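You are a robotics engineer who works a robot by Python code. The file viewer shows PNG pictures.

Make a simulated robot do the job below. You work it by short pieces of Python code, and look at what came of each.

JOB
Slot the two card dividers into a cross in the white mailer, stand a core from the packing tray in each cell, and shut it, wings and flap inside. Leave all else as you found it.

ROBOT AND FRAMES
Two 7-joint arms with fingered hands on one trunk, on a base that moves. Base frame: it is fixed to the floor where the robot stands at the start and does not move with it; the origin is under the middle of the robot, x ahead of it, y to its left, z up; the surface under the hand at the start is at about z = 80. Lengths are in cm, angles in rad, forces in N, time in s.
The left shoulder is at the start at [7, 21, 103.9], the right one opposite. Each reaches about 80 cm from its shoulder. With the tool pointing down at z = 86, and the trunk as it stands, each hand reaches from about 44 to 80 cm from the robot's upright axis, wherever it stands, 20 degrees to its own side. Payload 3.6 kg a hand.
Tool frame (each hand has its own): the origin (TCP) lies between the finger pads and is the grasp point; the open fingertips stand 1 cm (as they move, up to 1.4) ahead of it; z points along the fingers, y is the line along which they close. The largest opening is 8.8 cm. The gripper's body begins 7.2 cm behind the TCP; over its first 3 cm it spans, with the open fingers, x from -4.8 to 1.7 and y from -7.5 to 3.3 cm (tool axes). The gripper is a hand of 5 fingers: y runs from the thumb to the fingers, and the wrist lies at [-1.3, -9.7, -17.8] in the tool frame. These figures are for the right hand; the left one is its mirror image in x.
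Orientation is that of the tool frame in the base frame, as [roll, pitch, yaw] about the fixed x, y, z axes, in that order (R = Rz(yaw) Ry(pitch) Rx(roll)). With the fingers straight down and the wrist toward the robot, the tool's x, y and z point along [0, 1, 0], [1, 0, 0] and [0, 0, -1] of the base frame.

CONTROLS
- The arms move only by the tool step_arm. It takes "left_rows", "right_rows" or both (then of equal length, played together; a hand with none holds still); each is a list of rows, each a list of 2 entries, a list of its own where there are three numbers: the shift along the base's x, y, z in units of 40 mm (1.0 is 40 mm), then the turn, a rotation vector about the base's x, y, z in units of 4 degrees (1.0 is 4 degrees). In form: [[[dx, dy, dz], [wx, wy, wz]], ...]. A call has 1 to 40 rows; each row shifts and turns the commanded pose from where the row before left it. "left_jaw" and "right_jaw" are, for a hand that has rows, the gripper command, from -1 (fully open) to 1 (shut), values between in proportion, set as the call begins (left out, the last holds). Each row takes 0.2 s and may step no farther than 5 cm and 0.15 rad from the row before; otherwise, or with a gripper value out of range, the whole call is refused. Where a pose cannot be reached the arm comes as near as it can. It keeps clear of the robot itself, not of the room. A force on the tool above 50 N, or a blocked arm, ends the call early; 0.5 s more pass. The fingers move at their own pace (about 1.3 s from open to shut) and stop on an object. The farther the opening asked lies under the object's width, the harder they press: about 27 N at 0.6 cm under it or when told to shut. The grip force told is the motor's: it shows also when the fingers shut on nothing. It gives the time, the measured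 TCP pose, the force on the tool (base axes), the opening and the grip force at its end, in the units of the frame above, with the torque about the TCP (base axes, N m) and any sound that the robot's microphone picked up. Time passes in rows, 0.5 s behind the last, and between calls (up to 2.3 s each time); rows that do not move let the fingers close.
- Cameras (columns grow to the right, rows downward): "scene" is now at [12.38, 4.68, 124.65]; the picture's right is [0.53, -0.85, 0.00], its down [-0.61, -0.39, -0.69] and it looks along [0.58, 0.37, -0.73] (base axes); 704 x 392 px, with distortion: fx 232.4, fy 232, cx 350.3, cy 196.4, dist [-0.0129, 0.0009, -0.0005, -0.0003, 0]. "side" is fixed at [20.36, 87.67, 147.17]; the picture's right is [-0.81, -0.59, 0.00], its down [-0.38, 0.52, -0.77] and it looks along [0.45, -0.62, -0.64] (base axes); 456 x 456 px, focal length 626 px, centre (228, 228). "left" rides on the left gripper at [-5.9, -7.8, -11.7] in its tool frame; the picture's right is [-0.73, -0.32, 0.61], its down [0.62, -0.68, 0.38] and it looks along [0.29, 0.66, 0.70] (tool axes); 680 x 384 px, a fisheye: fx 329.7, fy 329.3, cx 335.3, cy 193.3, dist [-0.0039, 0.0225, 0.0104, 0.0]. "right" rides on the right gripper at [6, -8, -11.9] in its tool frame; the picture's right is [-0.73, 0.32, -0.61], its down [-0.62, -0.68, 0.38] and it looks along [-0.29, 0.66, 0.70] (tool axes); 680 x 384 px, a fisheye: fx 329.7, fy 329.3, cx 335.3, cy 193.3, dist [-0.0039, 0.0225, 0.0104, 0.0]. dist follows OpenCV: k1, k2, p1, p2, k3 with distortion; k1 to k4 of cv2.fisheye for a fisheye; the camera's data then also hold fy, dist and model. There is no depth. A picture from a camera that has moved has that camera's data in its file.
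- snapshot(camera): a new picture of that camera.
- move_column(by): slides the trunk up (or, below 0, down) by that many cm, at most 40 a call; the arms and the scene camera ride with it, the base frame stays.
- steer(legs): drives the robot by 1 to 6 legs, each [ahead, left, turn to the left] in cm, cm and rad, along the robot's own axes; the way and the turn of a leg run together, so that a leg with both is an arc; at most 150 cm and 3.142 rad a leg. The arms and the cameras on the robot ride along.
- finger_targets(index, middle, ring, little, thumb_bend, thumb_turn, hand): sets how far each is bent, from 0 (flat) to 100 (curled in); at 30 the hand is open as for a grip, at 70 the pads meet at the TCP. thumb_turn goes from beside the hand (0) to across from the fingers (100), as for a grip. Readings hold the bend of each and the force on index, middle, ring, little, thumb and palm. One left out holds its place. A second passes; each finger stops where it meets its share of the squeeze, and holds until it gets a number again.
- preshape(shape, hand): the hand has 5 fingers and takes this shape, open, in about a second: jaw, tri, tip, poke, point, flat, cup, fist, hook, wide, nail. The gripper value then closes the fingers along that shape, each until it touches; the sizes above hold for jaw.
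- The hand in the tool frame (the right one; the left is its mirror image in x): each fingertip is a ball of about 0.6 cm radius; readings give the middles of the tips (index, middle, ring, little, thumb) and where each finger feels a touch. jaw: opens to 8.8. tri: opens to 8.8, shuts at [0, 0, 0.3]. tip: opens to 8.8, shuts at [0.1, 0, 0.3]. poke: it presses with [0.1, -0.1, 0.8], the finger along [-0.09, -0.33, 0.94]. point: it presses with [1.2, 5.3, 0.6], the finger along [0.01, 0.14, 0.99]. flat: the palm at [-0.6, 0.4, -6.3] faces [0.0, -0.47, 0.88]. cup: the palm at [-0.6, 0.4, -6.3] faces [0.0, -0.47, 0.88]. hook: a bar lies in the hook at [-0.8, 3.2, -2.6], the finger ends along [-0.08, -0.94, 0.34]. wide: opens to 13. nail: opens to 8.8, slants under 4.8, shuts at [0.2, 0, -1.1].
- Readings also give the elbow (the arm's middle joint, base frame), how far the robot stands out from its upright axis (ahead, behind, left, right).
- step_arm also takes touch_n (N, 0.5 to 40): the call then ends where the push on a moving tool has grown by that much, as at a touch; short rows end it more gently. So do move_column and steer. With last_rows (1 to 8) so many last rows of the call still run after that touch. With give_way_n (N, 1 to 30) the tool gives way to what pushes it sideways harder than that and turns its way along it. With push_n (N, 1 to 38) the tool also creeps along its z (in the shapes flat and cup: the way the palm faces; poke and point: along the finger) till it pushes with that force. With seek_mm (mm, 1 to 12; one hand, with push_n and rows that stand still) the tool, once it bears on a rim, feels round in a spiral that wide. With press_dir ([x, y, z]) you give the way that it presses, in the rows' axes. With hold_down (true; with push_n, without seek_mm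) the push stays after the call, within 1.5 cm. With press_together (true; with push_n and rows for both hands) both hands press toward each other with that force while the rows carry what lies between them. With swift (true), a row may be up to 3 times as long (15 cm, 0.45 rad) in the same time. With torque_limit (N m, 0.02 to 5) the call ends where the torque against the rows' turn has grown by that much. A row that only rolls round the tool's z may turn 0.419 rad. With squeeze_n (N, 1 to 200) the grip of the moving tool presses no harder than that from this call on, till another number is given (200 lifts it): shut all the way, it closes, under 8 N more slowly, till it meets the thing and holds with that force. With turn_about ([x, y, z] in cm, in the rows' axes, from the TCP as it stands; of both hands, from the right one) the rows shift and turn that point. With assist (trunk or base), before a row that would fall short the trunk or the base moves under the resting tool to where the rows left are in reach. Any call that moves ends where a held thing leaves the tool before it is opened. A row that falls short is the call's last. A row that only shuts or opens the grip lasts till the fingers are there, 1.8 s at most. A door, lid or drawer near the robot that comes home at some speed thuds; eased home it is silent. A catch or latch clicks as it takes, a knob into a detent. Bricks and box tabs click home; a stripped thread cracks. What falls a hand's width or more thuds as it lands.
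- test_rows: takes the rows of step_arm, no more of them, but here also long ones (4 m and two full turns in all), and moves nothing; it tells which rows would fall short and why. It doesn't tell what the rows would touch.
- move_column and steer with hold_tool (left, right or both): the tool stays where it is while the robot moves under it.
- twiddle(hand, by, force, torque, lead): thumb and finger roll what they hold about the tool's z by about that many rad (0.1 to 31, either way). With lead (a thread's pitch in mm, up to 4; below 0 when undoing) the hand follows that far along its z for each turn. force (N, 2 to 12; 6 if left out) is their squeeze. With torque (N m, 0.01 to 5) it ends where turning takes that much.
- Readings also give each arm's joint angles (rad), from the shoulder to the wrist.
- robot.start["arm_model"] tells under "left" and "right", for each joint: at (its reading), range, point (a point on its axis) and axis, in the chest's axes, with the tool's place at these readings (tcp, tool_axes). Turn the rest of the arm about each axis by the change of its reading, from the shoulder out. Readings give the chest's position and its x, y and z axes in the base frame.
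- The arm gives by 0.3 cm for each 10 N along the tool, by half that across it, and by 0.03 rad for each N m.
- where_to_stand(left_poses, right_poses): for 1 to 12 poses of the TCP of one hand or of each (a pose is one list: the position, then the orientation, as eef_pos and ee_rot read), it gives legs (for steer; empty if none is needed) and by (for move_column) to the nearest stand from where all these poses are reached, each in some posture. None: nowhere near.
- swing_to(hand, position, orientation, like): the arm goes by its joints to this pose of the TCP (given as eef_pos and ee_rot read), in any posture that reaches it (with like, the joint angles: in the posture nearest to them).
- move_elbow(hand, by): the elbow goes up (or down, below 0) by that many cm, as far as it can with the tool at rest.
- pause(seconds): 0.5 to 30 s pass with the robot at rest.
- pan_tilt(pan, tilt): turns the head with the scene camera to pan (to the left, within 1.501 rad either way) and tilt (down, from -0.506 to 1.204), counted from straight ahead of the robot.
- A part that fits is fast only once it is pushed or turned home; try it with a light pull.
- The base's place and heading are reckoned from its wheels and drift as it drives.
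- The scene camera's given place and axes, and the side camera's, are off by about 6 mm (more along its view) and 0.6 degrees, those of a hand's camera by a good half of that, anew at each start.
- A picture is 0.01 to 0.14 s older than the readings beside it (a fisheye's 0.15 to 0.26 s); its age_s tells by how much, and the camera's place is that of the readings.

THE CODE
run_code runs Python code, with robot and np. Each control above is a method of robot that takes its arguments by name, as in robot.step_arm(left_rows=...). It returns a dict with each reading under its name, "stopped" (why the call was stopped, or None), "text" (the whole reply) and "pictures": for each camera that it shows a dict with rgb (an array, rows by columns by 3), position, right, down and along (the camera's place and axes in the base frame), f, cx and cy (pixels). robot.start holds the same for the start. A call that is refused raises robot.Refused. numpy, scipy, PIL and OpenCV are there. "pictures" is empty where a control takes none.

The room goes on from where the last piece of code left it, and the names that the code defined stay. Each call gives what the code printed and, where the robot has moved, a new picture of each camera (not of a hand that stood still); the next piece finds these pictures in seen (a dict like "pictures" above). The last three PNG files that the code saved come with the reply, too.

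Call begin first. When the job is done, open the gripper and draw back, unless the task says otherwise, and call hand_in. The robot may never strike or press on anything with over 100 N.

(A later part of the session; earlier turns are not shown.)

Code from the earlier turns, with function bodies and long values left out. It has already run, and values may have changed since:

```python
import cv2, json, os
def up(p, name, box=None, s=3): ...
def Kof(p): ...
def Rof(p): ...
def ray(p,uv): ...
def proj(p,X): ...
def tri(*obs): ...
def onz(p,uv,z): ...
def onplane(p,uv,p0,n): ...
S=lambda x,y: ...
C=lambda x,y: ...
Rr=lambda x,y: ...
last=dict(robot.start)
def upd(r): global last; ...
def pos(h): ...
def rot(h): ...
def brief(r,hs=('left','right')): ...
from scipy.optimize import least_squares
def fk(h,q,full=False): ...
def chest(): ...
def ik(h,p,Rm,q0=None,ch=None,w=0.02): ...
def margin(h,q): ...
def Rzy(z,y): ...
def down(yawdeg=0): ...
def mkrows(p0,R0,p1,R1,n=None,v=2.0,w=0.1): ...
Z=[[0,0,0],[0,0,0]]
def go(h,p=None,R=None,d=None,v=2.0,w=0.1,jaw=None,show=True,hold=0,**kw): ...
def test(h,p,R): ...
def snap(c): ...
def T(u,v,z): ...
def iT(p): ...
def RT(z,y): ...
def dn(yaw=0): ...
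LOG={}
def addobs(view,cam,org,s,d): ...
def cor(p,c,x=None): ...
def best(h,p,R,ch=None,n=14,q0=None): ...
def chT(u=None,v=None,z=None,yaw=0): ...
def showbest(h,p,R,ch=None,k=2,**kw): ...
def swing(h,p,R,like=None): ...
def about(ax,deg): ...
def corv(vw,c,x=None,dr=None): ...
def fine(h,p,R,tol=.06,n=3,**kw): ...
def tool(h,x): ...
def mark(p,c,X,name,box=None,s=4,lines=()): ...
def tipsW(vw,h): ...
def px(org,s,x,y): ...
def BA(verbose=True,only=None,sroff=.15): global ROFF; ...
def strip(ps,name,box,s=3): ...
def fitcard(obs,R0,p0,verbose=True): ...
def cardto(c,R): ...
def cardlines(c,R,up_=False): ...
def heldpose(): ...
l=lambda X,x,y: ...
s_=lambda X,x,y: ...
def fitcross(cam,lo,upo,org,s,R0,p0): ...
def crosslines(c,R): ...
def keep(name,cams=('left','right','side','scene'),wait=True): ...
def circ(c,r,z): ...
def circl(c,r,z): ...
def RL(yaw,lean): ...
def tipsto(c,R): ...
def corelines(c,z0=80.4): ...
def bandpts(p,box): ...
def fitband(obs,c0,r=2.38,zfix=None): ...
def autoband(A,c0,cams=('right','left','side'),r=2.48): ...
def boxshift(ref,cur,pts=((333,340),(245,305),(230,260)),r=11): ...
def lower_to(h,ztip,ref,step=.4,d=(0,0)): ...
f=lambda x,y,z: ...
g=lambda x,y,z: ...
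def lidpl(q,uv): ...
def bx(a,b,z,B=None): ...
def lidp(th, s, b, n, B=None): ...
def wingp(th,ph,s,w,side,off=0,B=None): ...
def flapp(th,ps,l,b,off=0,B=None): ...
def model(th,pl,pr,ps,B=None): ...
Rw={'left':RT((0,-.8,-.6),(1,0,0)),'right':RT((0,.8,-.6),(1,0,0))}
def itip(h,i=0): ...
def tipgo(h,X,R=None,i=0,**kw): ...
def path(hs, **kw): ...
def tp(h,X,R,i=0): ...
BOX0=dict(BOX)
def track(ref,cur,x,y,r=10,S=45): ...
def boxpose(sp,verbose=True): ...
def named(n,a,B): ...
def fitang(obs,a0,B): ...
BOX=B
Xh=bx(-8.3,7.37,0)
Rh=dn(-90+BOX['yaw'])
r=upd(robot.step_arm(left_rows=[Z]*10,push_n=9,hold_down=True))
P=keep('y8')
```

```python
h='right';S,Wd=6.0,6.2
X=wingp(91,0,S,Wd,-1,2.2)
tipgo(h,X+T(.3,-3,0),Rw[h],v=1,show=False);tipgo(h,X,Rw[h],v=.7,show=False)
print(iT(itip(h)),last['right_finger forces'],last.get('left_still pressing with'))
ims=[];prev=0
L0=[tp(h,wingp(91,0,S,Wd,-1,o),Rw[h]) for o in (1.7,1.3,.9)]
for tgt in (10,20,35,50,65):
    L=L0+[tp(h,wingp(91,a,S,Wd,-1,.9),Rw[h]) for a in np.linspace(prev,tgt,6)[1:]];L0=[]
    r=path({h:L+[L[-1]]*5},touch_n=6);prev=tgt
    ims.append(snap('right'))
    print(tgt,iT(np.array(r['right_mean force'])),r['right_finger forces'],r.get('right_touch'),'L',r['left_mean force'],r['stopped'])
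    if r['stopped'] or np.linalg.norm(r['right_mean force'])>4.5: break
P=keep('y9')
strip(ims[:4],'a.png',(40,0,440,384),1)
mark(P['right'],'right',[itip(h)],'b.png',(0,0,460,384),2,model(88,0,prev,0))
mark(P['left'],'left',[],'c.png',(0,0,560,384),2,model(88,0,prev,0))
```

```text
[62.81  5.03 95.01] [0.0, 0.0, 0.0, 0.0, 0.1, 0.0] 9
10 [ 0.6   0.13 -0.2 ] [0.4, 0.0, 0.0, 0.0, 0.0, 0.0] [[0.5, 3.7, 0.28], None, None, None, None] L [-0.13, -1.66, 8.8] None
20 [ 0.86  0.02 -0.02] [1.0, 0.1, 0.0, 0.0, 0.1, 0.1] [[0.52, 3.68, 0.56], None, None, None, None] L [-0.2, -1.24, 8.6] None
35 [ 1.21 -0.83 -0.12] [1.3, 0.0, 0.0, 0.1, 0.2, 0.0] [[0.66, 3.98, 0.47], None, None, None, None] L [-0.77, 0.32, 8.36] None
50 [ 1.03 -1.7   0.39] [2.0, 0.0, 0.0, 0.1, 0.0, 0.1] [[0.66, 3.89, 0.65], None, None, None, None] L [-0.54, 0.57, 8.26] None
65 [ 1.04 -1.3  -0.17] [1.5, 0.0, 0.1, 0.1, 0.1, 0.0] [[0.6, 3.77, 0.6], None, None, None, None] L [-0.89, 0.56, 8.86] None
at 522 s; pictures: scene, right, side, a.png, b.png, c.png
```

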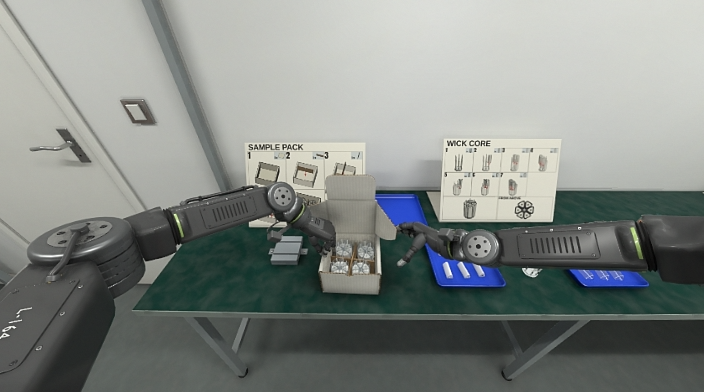

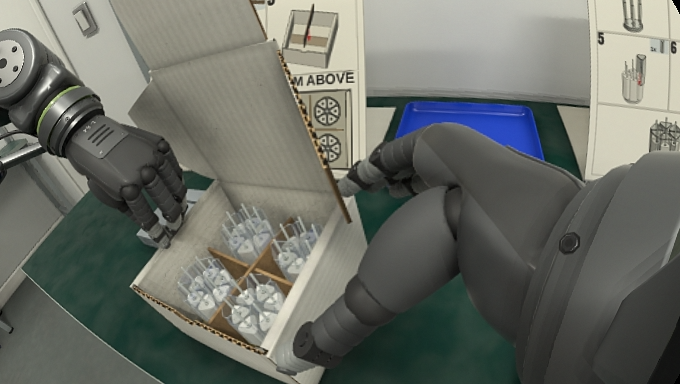

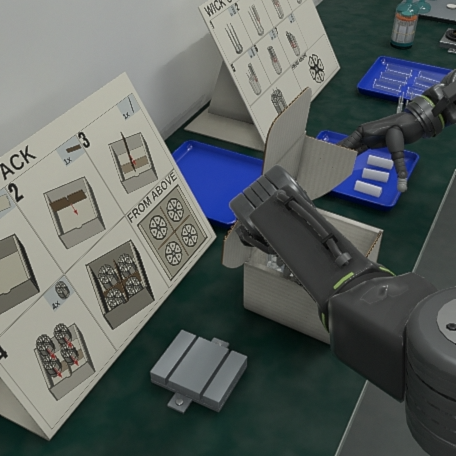

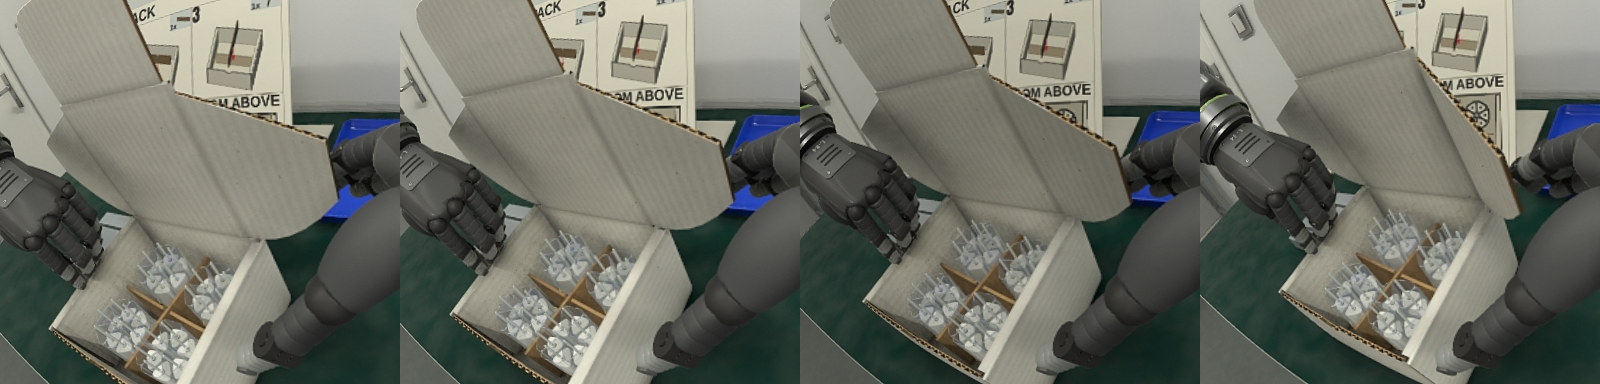

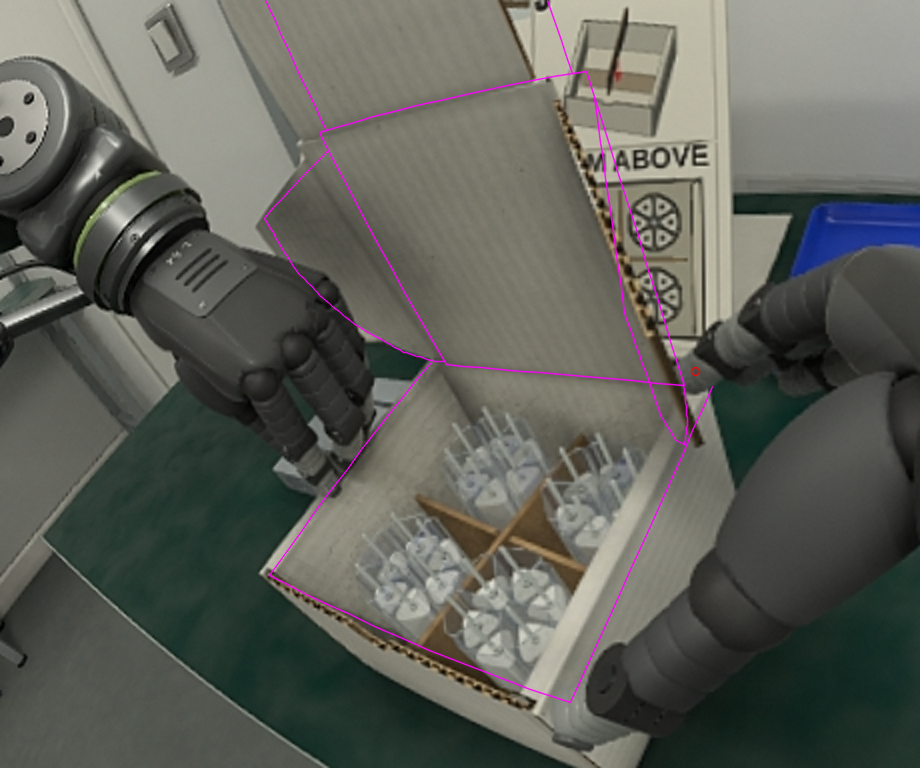

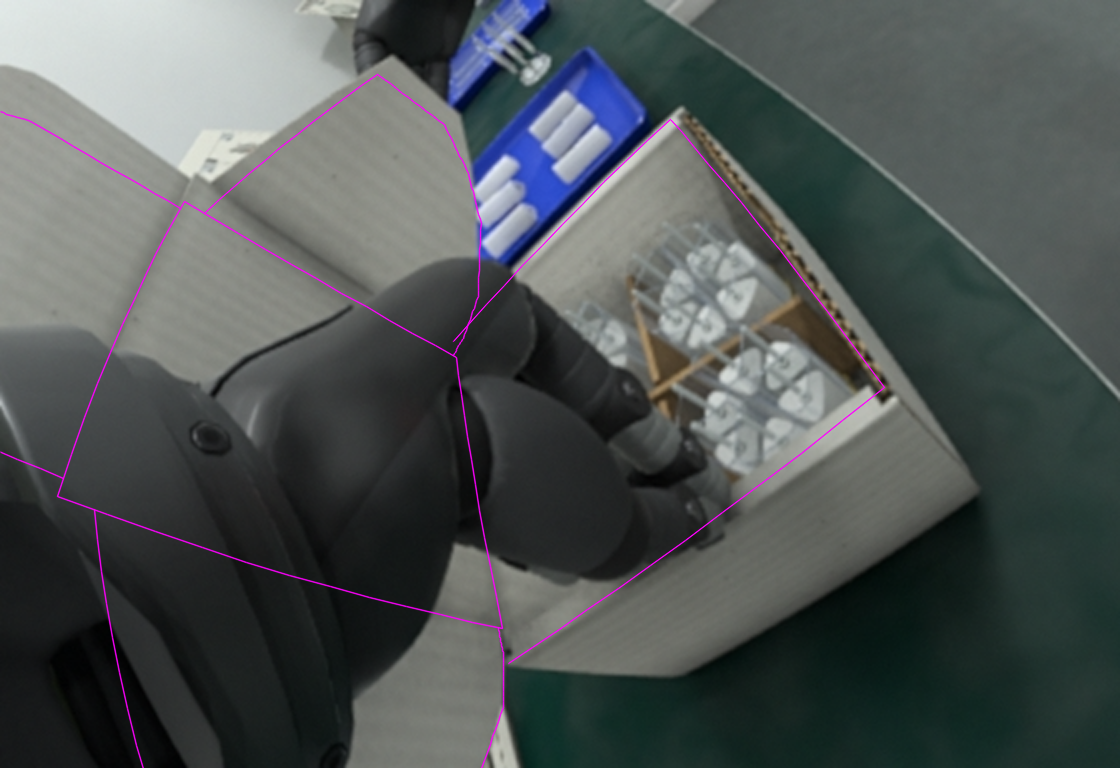

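```python
ims=[]
for tgt in (55,45,35,22):
    L=[tp(h,wingp(91,a,S,Wd,-1,.9),Rw[h]) for a in np.linspace(prev,tgt,6)[1:]]
    r=path({h:L+[L[-1]]*4},touch_n=6);prev=tgt
    ims.append(snap('right'))
    print(tgt,iT(np.array(r['right_mean force'])),r['right_finger forces'],r.get('right_touch'),'L',r['left_mean force'],r['stopped'])
P=keep('y10')
strip(ims[:4],'a.png',(40,0,440,384),1)
mark(P['right'],'right',[itip(h)],'b.png',(0,0,460,384),2,model(90,0,35,0))
mark(P['left'],'left',[],'c.png',(0,0,560,384),2,model(90,0,35,0))
```

```text
55 [ 0.31 -0.89 -0.18] [0.6, 0.0, 0.1, 0.1, 0.1, 0.0] [[0.78, 3.97, 0.57], None, None, None, None] L [-0.21, -0.5, 8.24] None
45 [ 0.27 -0.22  0.23] [0.5, 0.0, 0.1, 0.0, 0.0, 0.1] [[0.64, 3.84, 0.63], None, None, None, None] L [0.43, -1.48, 8.34] None
35 [ 0.17  0.24 -0.15] [0.0, 0.0, 0.1, 0.1, 0.0, 0.0] None L [0.2, -1.51, 8.29] None
22 [ 0.23 -0.1  -0.19] [0.0, 0.0, 0.0, 0.0, 0.0, 0.0] None L [0.22, -1.62, 8.43] None
at 531 s; pictures: scene, right, side, a.png, b.png, c.png
```

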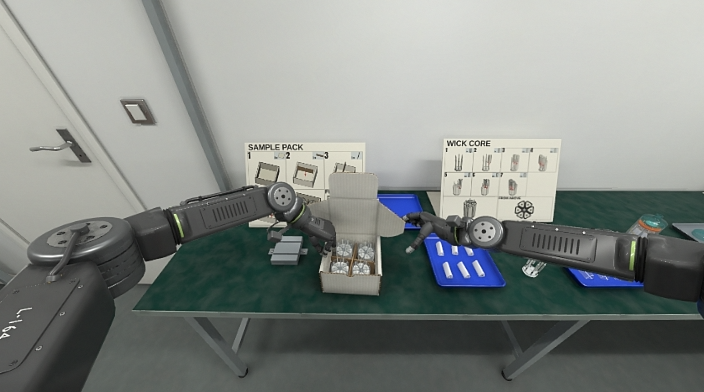

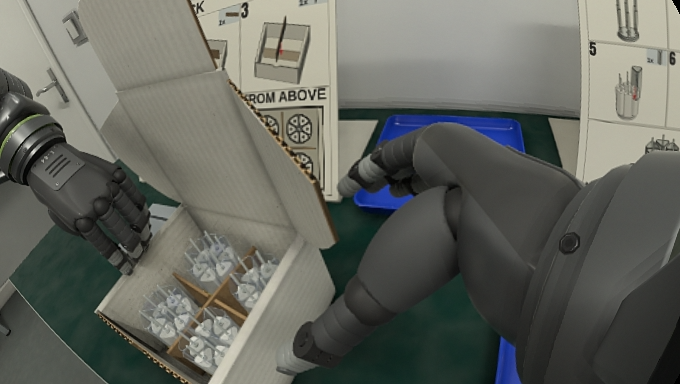

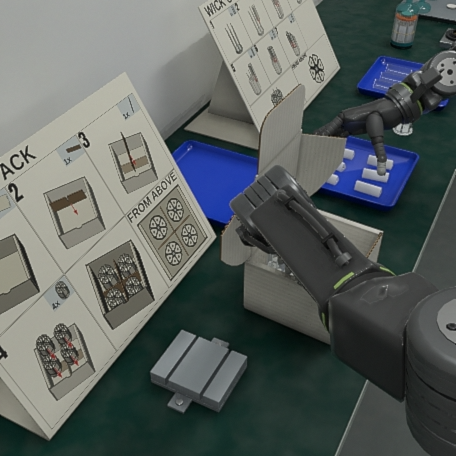

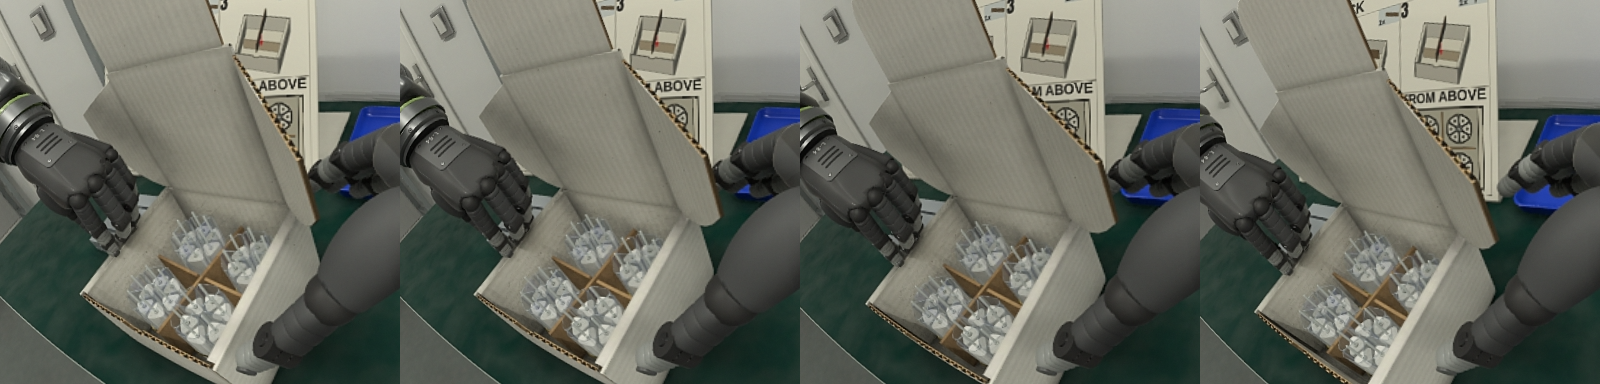

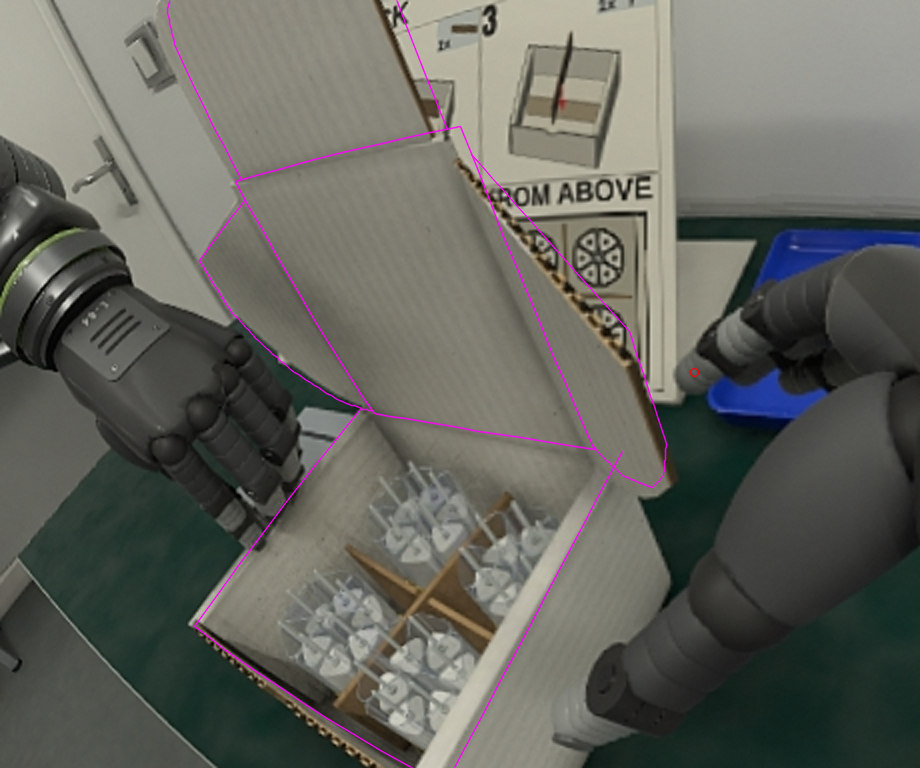

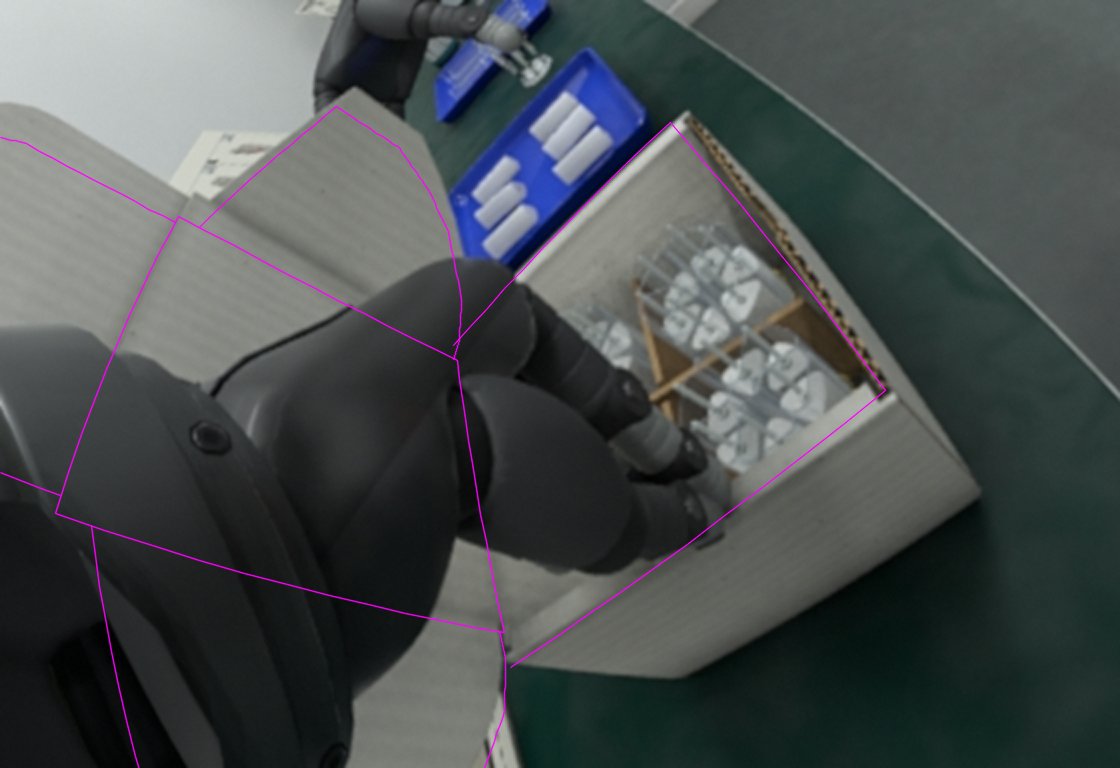

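```python
go('right',d=T(1.5,-4,3),v=1,show=False)
go('left',d=T(0,0,1.5),v=.3,show=False)
go('left',T(47,33,101),dn(-50),v=1.5)
from scipy.spatial import ConvexHull
from scipy.ndimage import map_coordinates
DIM=dict(ab=.15,af=-13.78,b=7.82,zt=.12,zb=-9.15)
def corners(B,D=None):
    D=D or DIM
    return np.array([bx(a,b,z,B) for a in(D['ab'],D['af']) for b in(D['b'],-D['b']) for z in(D['zt'],D['zb'])])
def edgeobs(pic,cam,B,rng_=6):
    q=cor(pic,cam);C=corners(B);uv=proj(q,C);hv=list(ConvexHull(uv).vertices);cen=uv.mean(0)
    im=cv2.GaussianBlur(pic['rgb'].astype(np.float32),(0,0),.7);out=[]
    for i,j in zip(hv,hv[1:]+hv[:1]):
        if bin(i^j).count('1')!=1: continue
        for t in np.linspace(.08,.92,14):
            X=C[i]*(1-t)+C[j]*t;p,p2=proj(q,np.array([X,X+.01*(C[j]-C[i])]));d=(p2-p)/np.linalg.norm(p2-p);n=np.array([-d[1],d[0]])
            if n@(p-cen)<0:n=-n
            ts=np.arange(-rng_-3,rng_+3.01,.25);pp=p+ts[:,None]*n
            if pp.min()<0 or pp[:,0].max()>im.shape[1]-1 or pp[:,1].max()>im.shape[0]-1: continue
            pr=np.array([map_coordinates(im[...,c],pp.T[::-1],order=1) for c in range(3)]).T
            g=-np.gradient(pr[:,0]);k=12+np.argmax(g[12:-12]);o,ins=pr[k+10],pr[k-10]
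            if o[1]>1.25*o[0]+3 and o[0]<45 and ins[0]>80 and abs(ins[0]-ins[1])<15 and g[k]>3: out.append((q,i,j,t,pp[k],n))
    return out
def fitbox(P,B=None,cams=('left','right','scene','side'),verbose=True):
    B=dict(B or BOX)
    for rg in (9,5,3):
        ob=[o for c in cams if c in P for o in edgeobs(P[c],c,B,rg if c in('left','right') else max(2,rg//2))]
        def f(x):
            C=corners(dict(u=x[0],v=x[1],yaw=x[2]))
            return np.array([(proj(q,np.array([C[i]*(1-t)+C[j]*t]))[0]-p)@n for q,i,j,t,p,n in ob])
        s=least_squares(f,[B['u'],B['v'],B['yaw']],loss='soft_l1',f_scale=.7);B=dict(u=round(s.x[0],2),v=round(s.x[1],2),yaw=round(s.x[2],2))
    B={k:float(v) for k,v in B.items()}
    if verbose: print('box',B,'n',len(ob),'rms %.2f'%np.sqrt(np.mean(s.fun**2)))
    return B
fitbox(LOG['y0']['pics'],BOX0);fitbox(LOG['y6']['pics'])
P=keep('y11')
boxpose(P['side']);BOX=fitbox(P)
for c in('left','right'): fitbox(P,cams=(c,))
mark(P['right'],'right',[],'a.png',(0,0,460,384),2,model(89,0,35,0))
mark(P['left'],'left',[],'b.png',(200,0,680,384),2,model(89,0,35,0))
mark(P['side'],'side',[],'c.png',(200,60,400,360),3,model(89,0,35,0))
```

```text
t 536.8 stopped: None
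  left p [40.31, 40.76, 100.89] rpy [3.135, 0.002, 0.867] F [-0.4, -0.2, -0.3] T [0.02, -0.01, 0.03] open 0.0 gf 10.0 ff [0.1, 0.1, 0.0, 0.1, 0.1, 0.0]
  + left joints allow a turn about the tool's z of [1.396, -2.443]
box {'u': 60.82, 'v': 18.7, 'yaw': -0.97} n 221 rms 1.01
box {'u': 60.61, 'v': 17.9, 'yaw': -1.75} n 188 rms 0.85
box {'u': 60.36, 'v': 17.73, 'yaw': -2.87} score [0.98 1.  ] len 0.05
box {'u': 60.27, 'v': 17.87, 'yaw': -3.48} n 171 rms 1.05
box {'u': 60.23, 'v': 17.99, 'yaw': -3.56} n 53 rms 0.51
box {'u': 60.08, 'v': 17.69, 'yaw': -2.58} n 29 rms 0.41
at 542 s; pictures: scene, right, left, side, a.png, b.png, c.png
```

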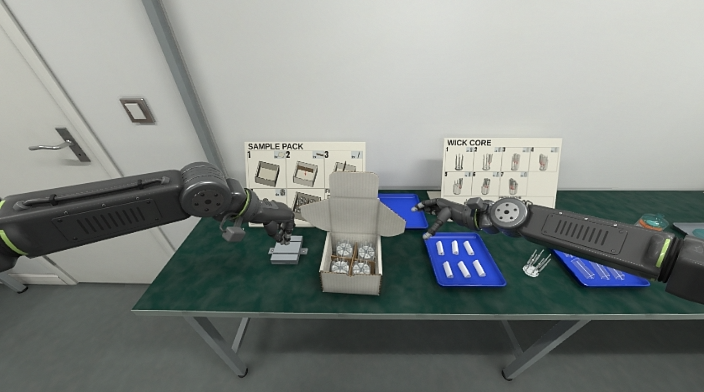

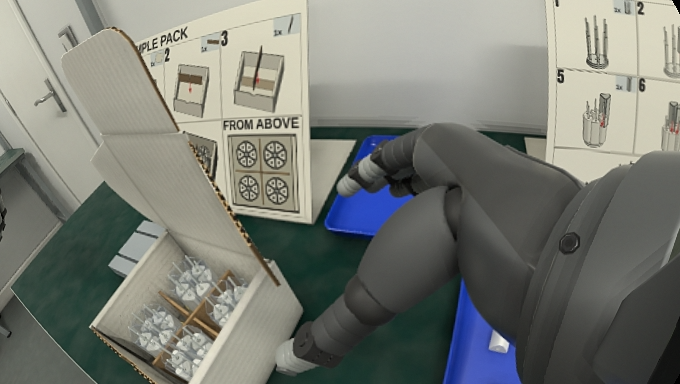

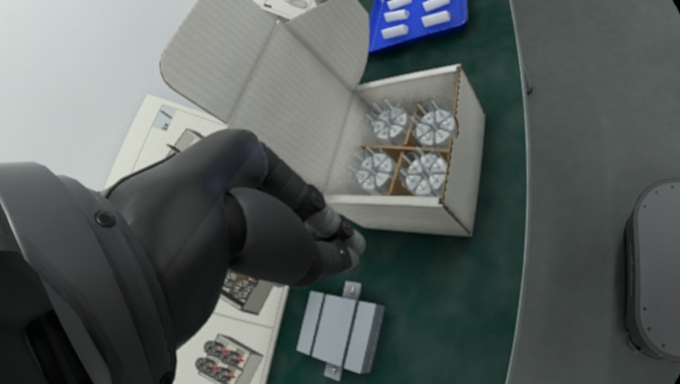

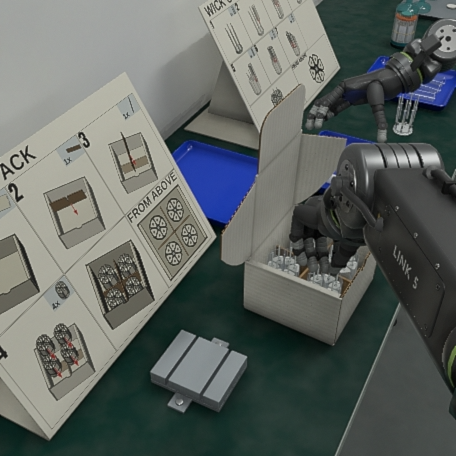

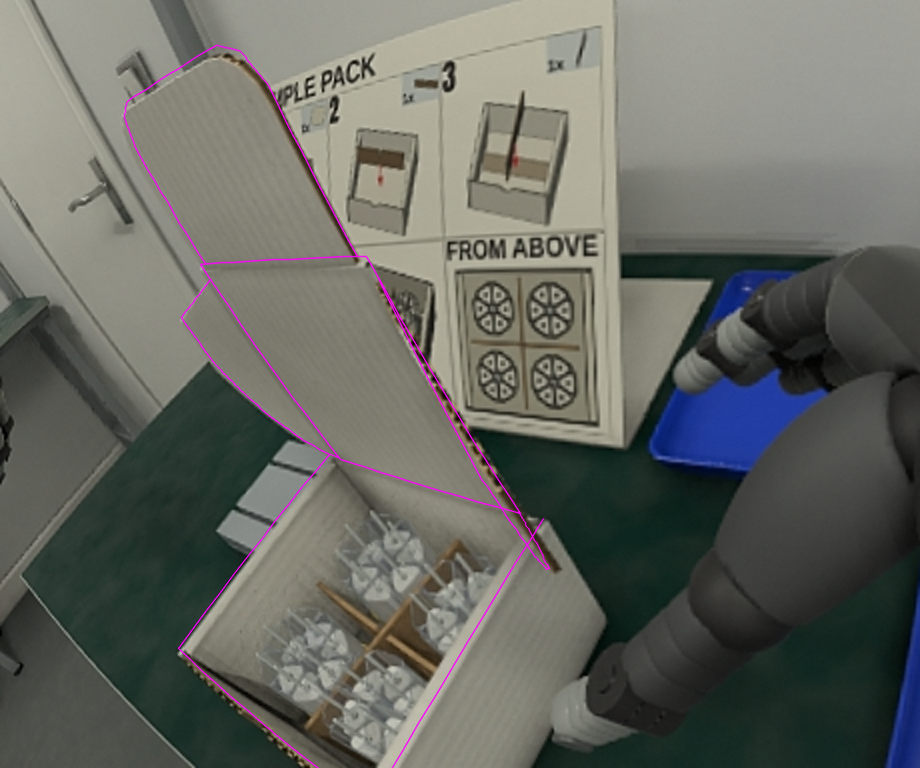

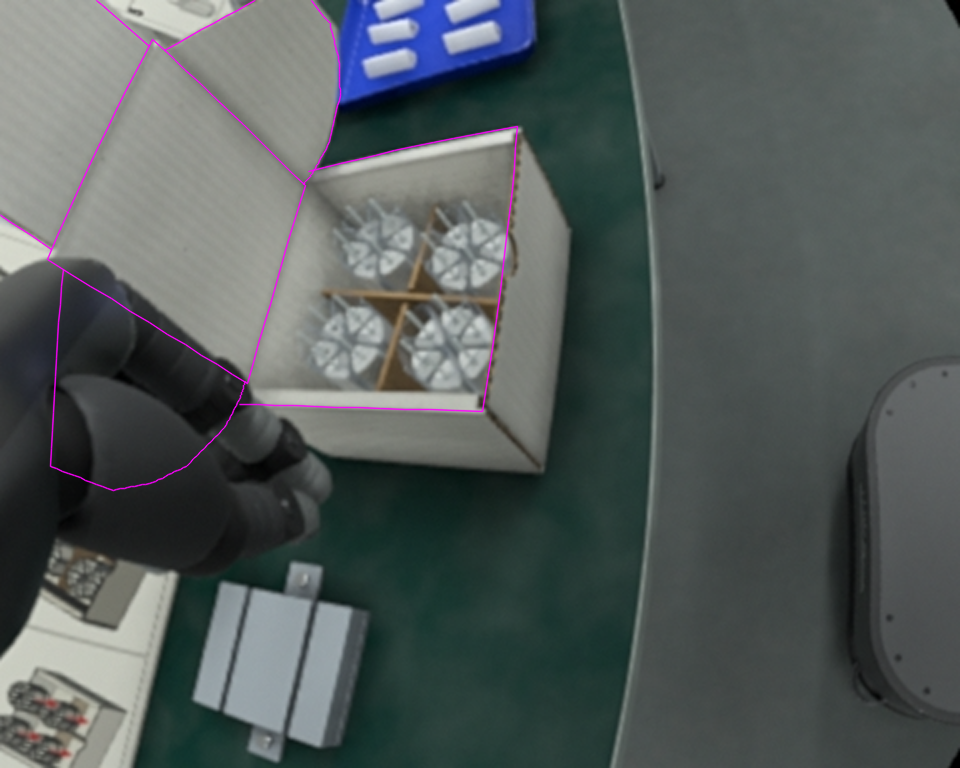

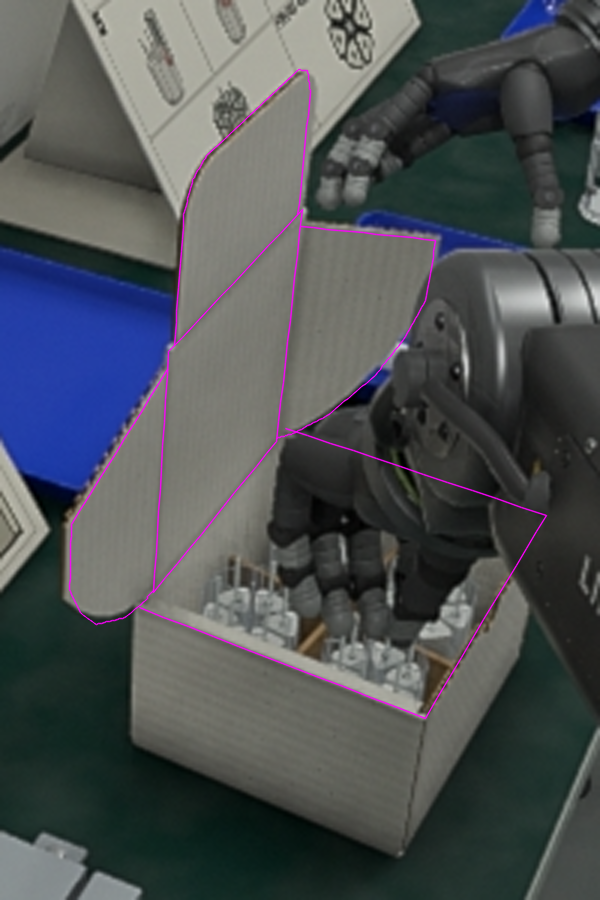

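```python
BOX=dict(u=60.27,v=17.85,yaw=-3.2)
upd(robot.preshape(shape='jaw',hand='left'));go('left',jaw=-1,hold=6,show=False)
for i in range(2): upd(robot.finger_targets(hand='left',index=24,middle=36,ring=38,little=38,thumb_bend=30))
for i in range(2): upd(robot.finger_targets(hand='right',index=38,middle=34,ring=28,little=20,thumb_bend=30))
upd(robot.pause(seconds=.5))
print(last['left_fingertips'],last['left_bend']);print(last['right_fingertips'],last['right_bend'])
Rs=RT((.3,-.95,-.05),(.95,.3,0))
Xs=lidp(87,9,1.5,.75)
pS=tp('left',Xs,Rs)[0]
showbest('left',pS,Rs,k=3,n=10);print(last['left_joint angles'])
print([iT(pS+Rs.apply(t)) for t in last['left_fingertips']],'cam',iT(pS+Rs.apply([-5.9,-7.8,-11.7])),'wrist',iT(pS+Rs.apply([1.3,-9.7,-17.8])))
Rf=dn(15)
for ps in(0,50,107):
    p=tp('right',flapp(87,ps,6.5,1,.8),Rf)[0];showbest('right',p,Rf,k=1,n=6,q0=np.array(last['right_joint angles']))
    print([iT(p+Rf.apply(t)) for t in last['right_fingertips']],'cam',iT(p+Rf.apply([6,-8,-11.9])))
print(last['right_joint angles'])
```

```text
[[-0.59, 5.58, 0.01], [0.97, 4.5, 0.26], [2.31, 4.19, -0.05], [3.52, 3.94, -1.16], [0.01, -4.98, 0.07]] [24.0, 36.0, 38.0, 41.0, 33.0, 97.0]
[[0.47, 4.09, 0.34], [-0.84, 4.61, 0.42], [-2.47, 5.32, 0.02], [-3.9, 5.51, -2.09], [0.02, -4.97, 0.13]] [39.0, 34.0, 27.0, 18.0, 35.0, 97.0]
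   m 0.63 [ 0.25  0.23 -0.45  1.82  0.58 -0.41  1.31] elbow [14.27 45.1  89.51]
   m 0.50 [ 1.37  0.64 -2.    1.82 -0.81 -0.78 -2.5 ] elbow [ 29.58  55.47 111.56]
   m 0.50 [ 1.06  0.7  -1.6   1.82  2.36  0.6   0.35] elbow [ 26.29  56.75 105.58]
[1.815, 1.005, -1.845, 1.998, 1.587, -0.808, 0.126]
[array([59.14, 19.42, 98.15]), array([58.16, 18.93, 96.58]), array([57.75, 19.19, 95.26]), array([57.16, 20.23, 94.1 ]), array([49.07, 16.21, 97.55])] cam [ 42.94  26.29 104.04] wrist [39.18 31.87 97.15]
   m 0.50 [ 2.13  0.31 -2.06  1.54  1.57 -0.91  1.02] elbow [ 30.35  -9.67 132.78]
[array([ 60.08,  18.86, 109.21]), array([ 60.92,  17.73, 109.13]), array([ 62.03,  16.34, 109.53]), array([ 62.58,  15.01, 111.64]), array([ 51.44,  16.08, 109.42])] cam [ 46.97  21.07 121.45]
   m 0.49 [ 2.18  0.36 -2.07  1.79  1.44 -0.92  1.25] elbow [ 29.41 -11.16 133.62]
[array([ 54.92,  19.15, 107.23]), array([ 55.76,  18.02, 107.15]), array([ 56.87,  16.63, 107.55]), array([ 57.42,  15.3 , 109.66]), array([ 46.28,  16.37, 107.44])] cam [ 41.81  21.36 119.47]
   m 0.48 [ 2.05  0.37 -2.08  1.88  1.22 -0.93  1.43] elbow [ 31.09 -11.5  130.28]
[array([ 53.25,  19.24, 101.21]), array([ 54.09,  18.11, 101.13]), array([ 55.2 ,  16.72, 101.53]), array([ 55.75,  15.39, 103.64]), array([ 44.61,  16.46, 101.42])] cam [ 40.14  21.46 113.45]
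[1.559, 1.047, -1.876, 1.651, 2.316, -0.262, 0.284]
at 551 s; pictures: scene, right, left, side
```

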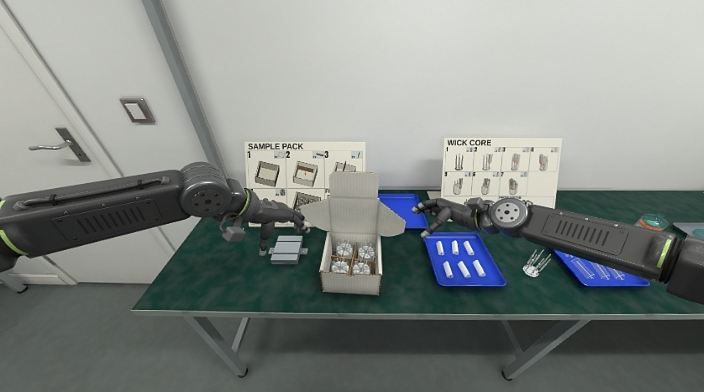

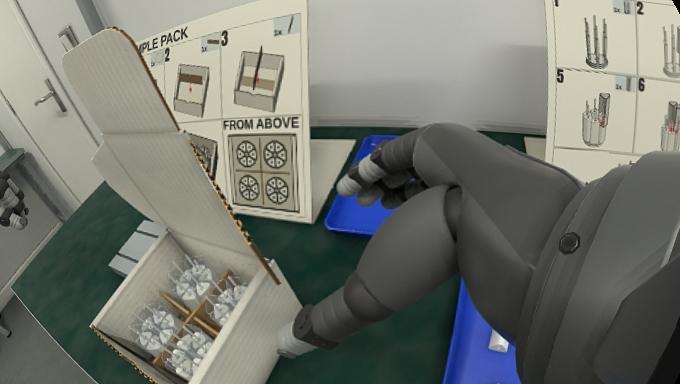

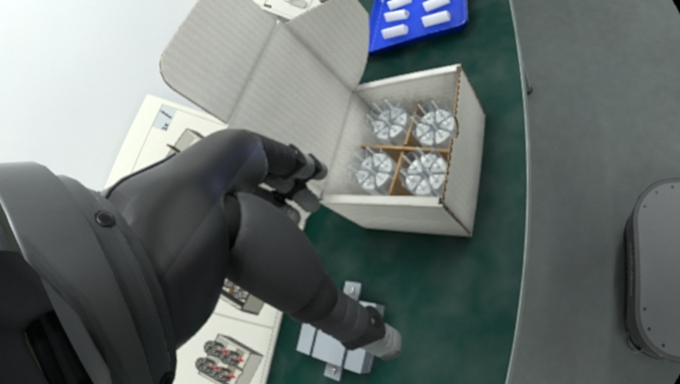

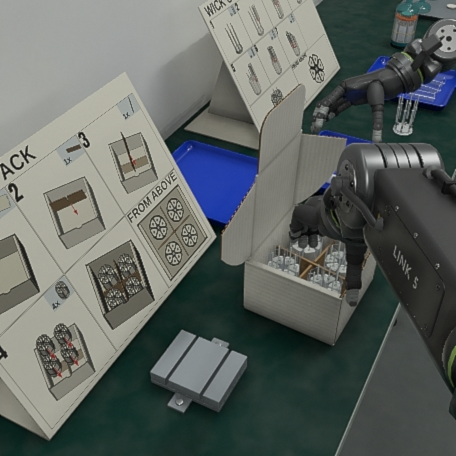

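```python
go('left',pS+T(-6,9,3),Rs,v=1.5,w=.1)
go('left',pS+T(-3,0,0),Rs,v=1,touch_n=4,show=False)
go('left',pS+T(-.6,0,0),Rs,v=.5,touch_n=4)
Xr=flapp(89,0,6.5,1,2.3)
tipgo('right',T(62,0,113),Rf,v=1.5,show=False)
tipgo('right',Xr+T(0,0,5),Rf,v=1.5,show=False)
tipgo('right',Xr,Rf,v=.8,touch_n=4)
print(iT(itip('left')),iT(itip('right')),last['left_joint angles'],last['right_joint angles'])
P=keep('y12')
mark(P['right'],'right',[],'a.png',None,2,model(89,0,35,0))
mark(P['left'],'left',[],'b.png',None,2,model(89,0,35,0))
up(P['side'],'c.png',(180,20,440,360),3)
```

```text
t 555.3 stopped: None
  left p [42.5, 34.74, 100.7] rpy [-3.04, 1.52, 2.145] F [-0.7, -0.2, 0.9] T [0.03, -0.01, 0.01] open 9.12 gf 0.1 ff [0.0, 0.1, 0.0, 0.0, 0.0, 0.0]
  + left joints allow a turn about the tool's z of [5.76, -3.142]
t 561.9 stopped: None
  left p [49.14, 26.75, 97.5] rpy [3.105, 1.522, 2.014] F [-0.4, 0.4, 0.6] T [-0.01, 0.02, -0.02] open 9.12 gf 0.0 ff [0.0, 0.1, 0.0, 0.0, 0.0, 0.0]
  + left joints allow a turn about the tool's z of [2.269, -3.142]
t 570.5 stopped: None
  right p [54.5, 27.06, 109.68] rpy [3.137, 0.006, 2.009] F [-0.5, 0.9, 0.3] T [0.01, 0.0, -0.03] open 7.63 gf 0.1 ff [0.0, 0.0, 0.0, 0.0, 0.1, 0.0]
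  + right joints allow a turn about the tool's z of [1.222, -1.396]
[58.3  19.52 98.04] [ 62.2   18.7  109.36] [0.321, 0.382, -0.611, 1.869, 0.262, -0.363, 1.785] [2.164, 0.271, -2.121, 1.454, 1.669, -0.866, 0.93]
at 571 s; pictures: scene, right, left, side, a.png, b.png, c.png
```

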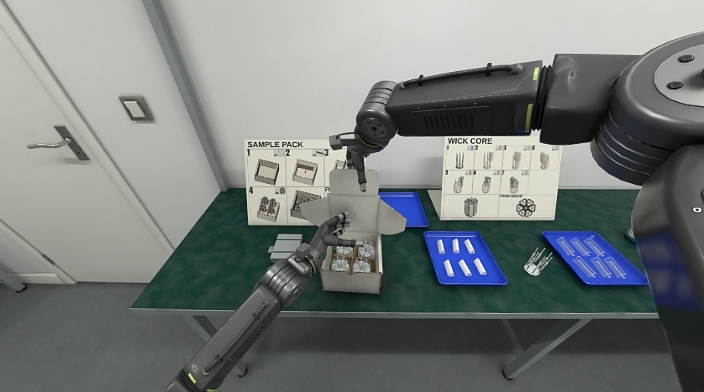

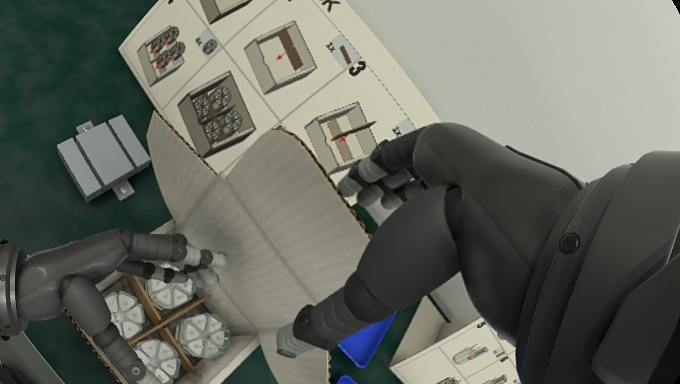

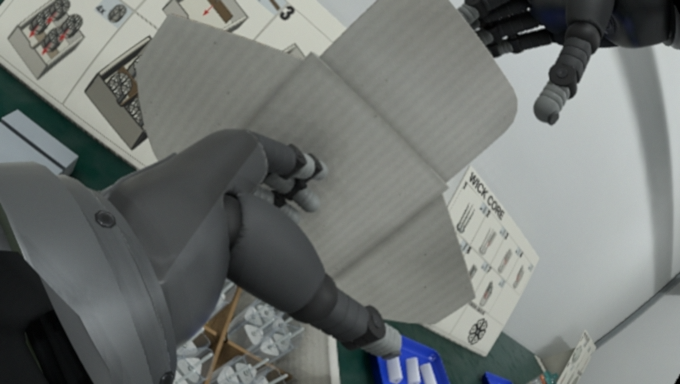

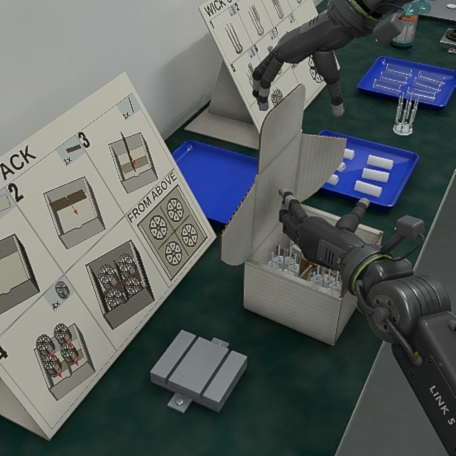

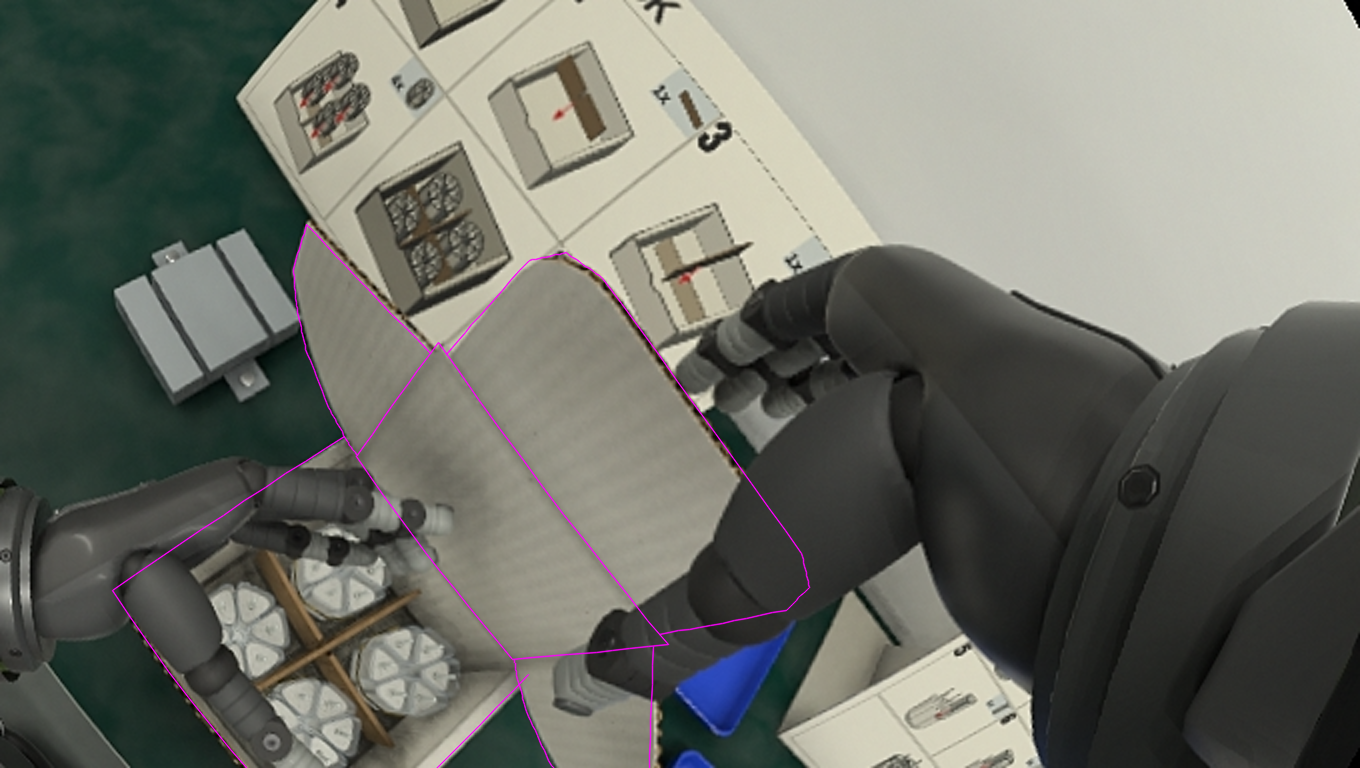

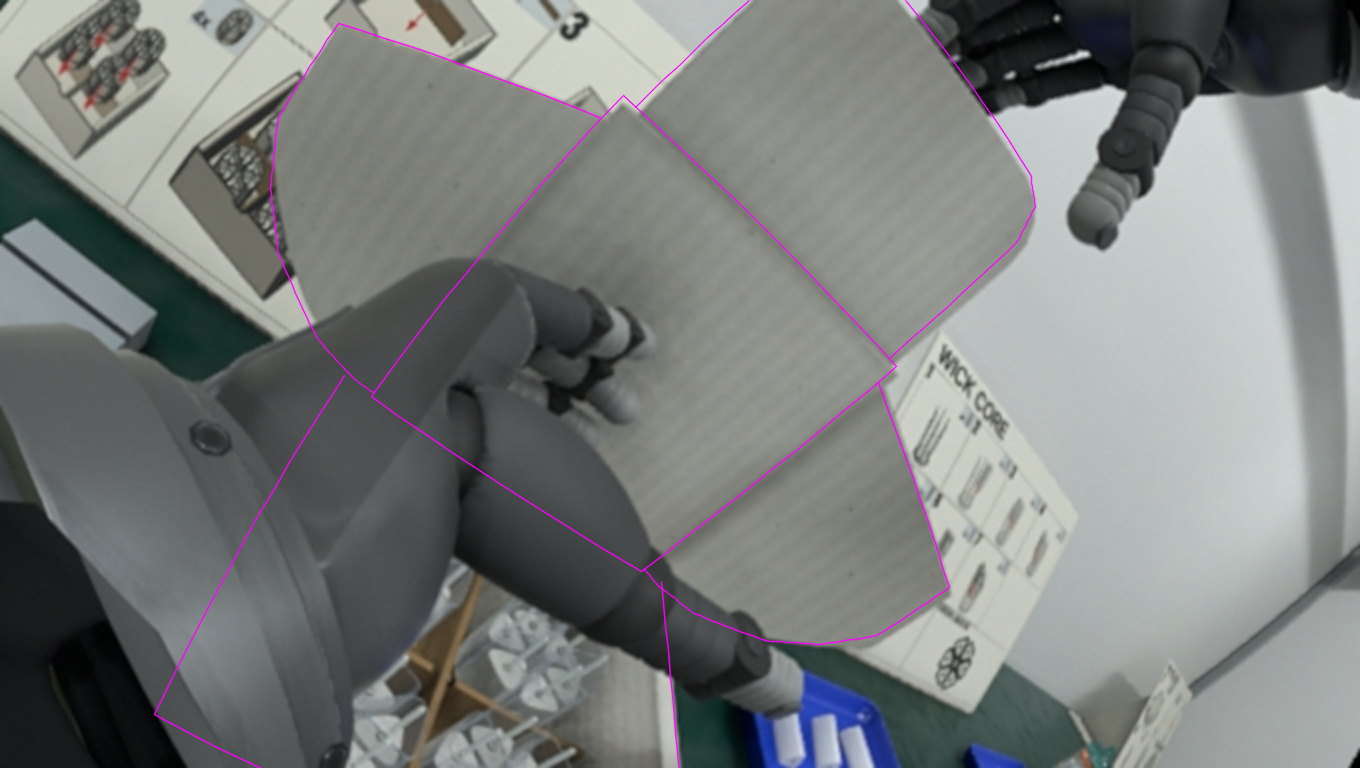

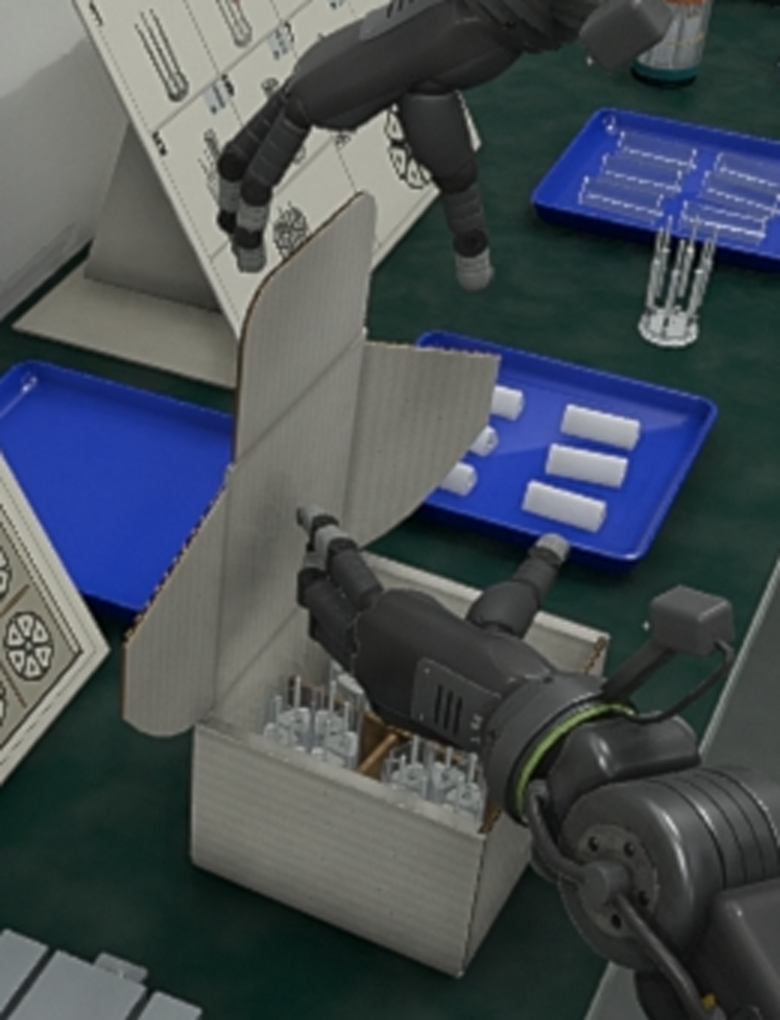

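```python
tipgo('left',lidp(87.5,9.2,1.5,.75),Rs,v=.3,show=False);print(iT(itip('left')))
h='right';prev=0;ims=[];TH=86.5;l_=6.5
L0=[tp(h,flapp(th,0,l_,1,o),Rf) for th,o in ((89,1.7),(89,1.2),(88.5,.9),(87.5,.9),(TH,.9))]
for tgt in (10,25,40,60):
    L=L0+[tp(h,flapp(TH,a,l_,1,.9),Rf) for a in np.linspace(prev,tgt,7)[1:]];L0=[]
    r=path({h:L+[L[-1]]*4},touch_n=6);prev=tgt
    ims.append(snap('side'))
    print(tgt,iT(np.array(r['right_mean force'])),r['right_finger forces'],'L',iT(np.array(r['left_mean force'])),r['left_finger forces'],r['stopped']);B=boxpose(ims[-1])
    if r['stopped'] or np.linalg.norm(r['right_mean force'])>4.5 or abs(B['u']-60.36)>1: break
P=keep('y13')
strip(ims,'a.png',(200,40,390,360),2)
mark(P['left'],'left',[],'b.png',None,2,model(TH,0,35,prev))
```

```text
[59.21 19.38 98.44]
10 [ 1.   -0.04 -0.15] [0.5, 0.1, 0.0, 0.0, 0.1, 0.0] L [-1.14 -0.14 -0.1 ] [0.0, 0.0, 0.0, 0.1, 0.0, 0.0] None
box {'u': 60.81, 'v': 17.75, 'yaw': -3.01} score [0.99 1.  ] len 0.01
25 [ 1.54 -0.12  0.33] [1.5, 0.0, 0.0, 0.0, 0.1, 0.1] L [-2.3   0.16 -0.83] [2.1, 0.0, 0.0, 0.2, 0.0, 0.2] None
box {'u': 61.64, 'v': 17.62, 'yaw': -3.63} score [0.99 1.  ] len -0.02
at 581 s; pictures: scene, right, left, side, a.png, b.png
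```

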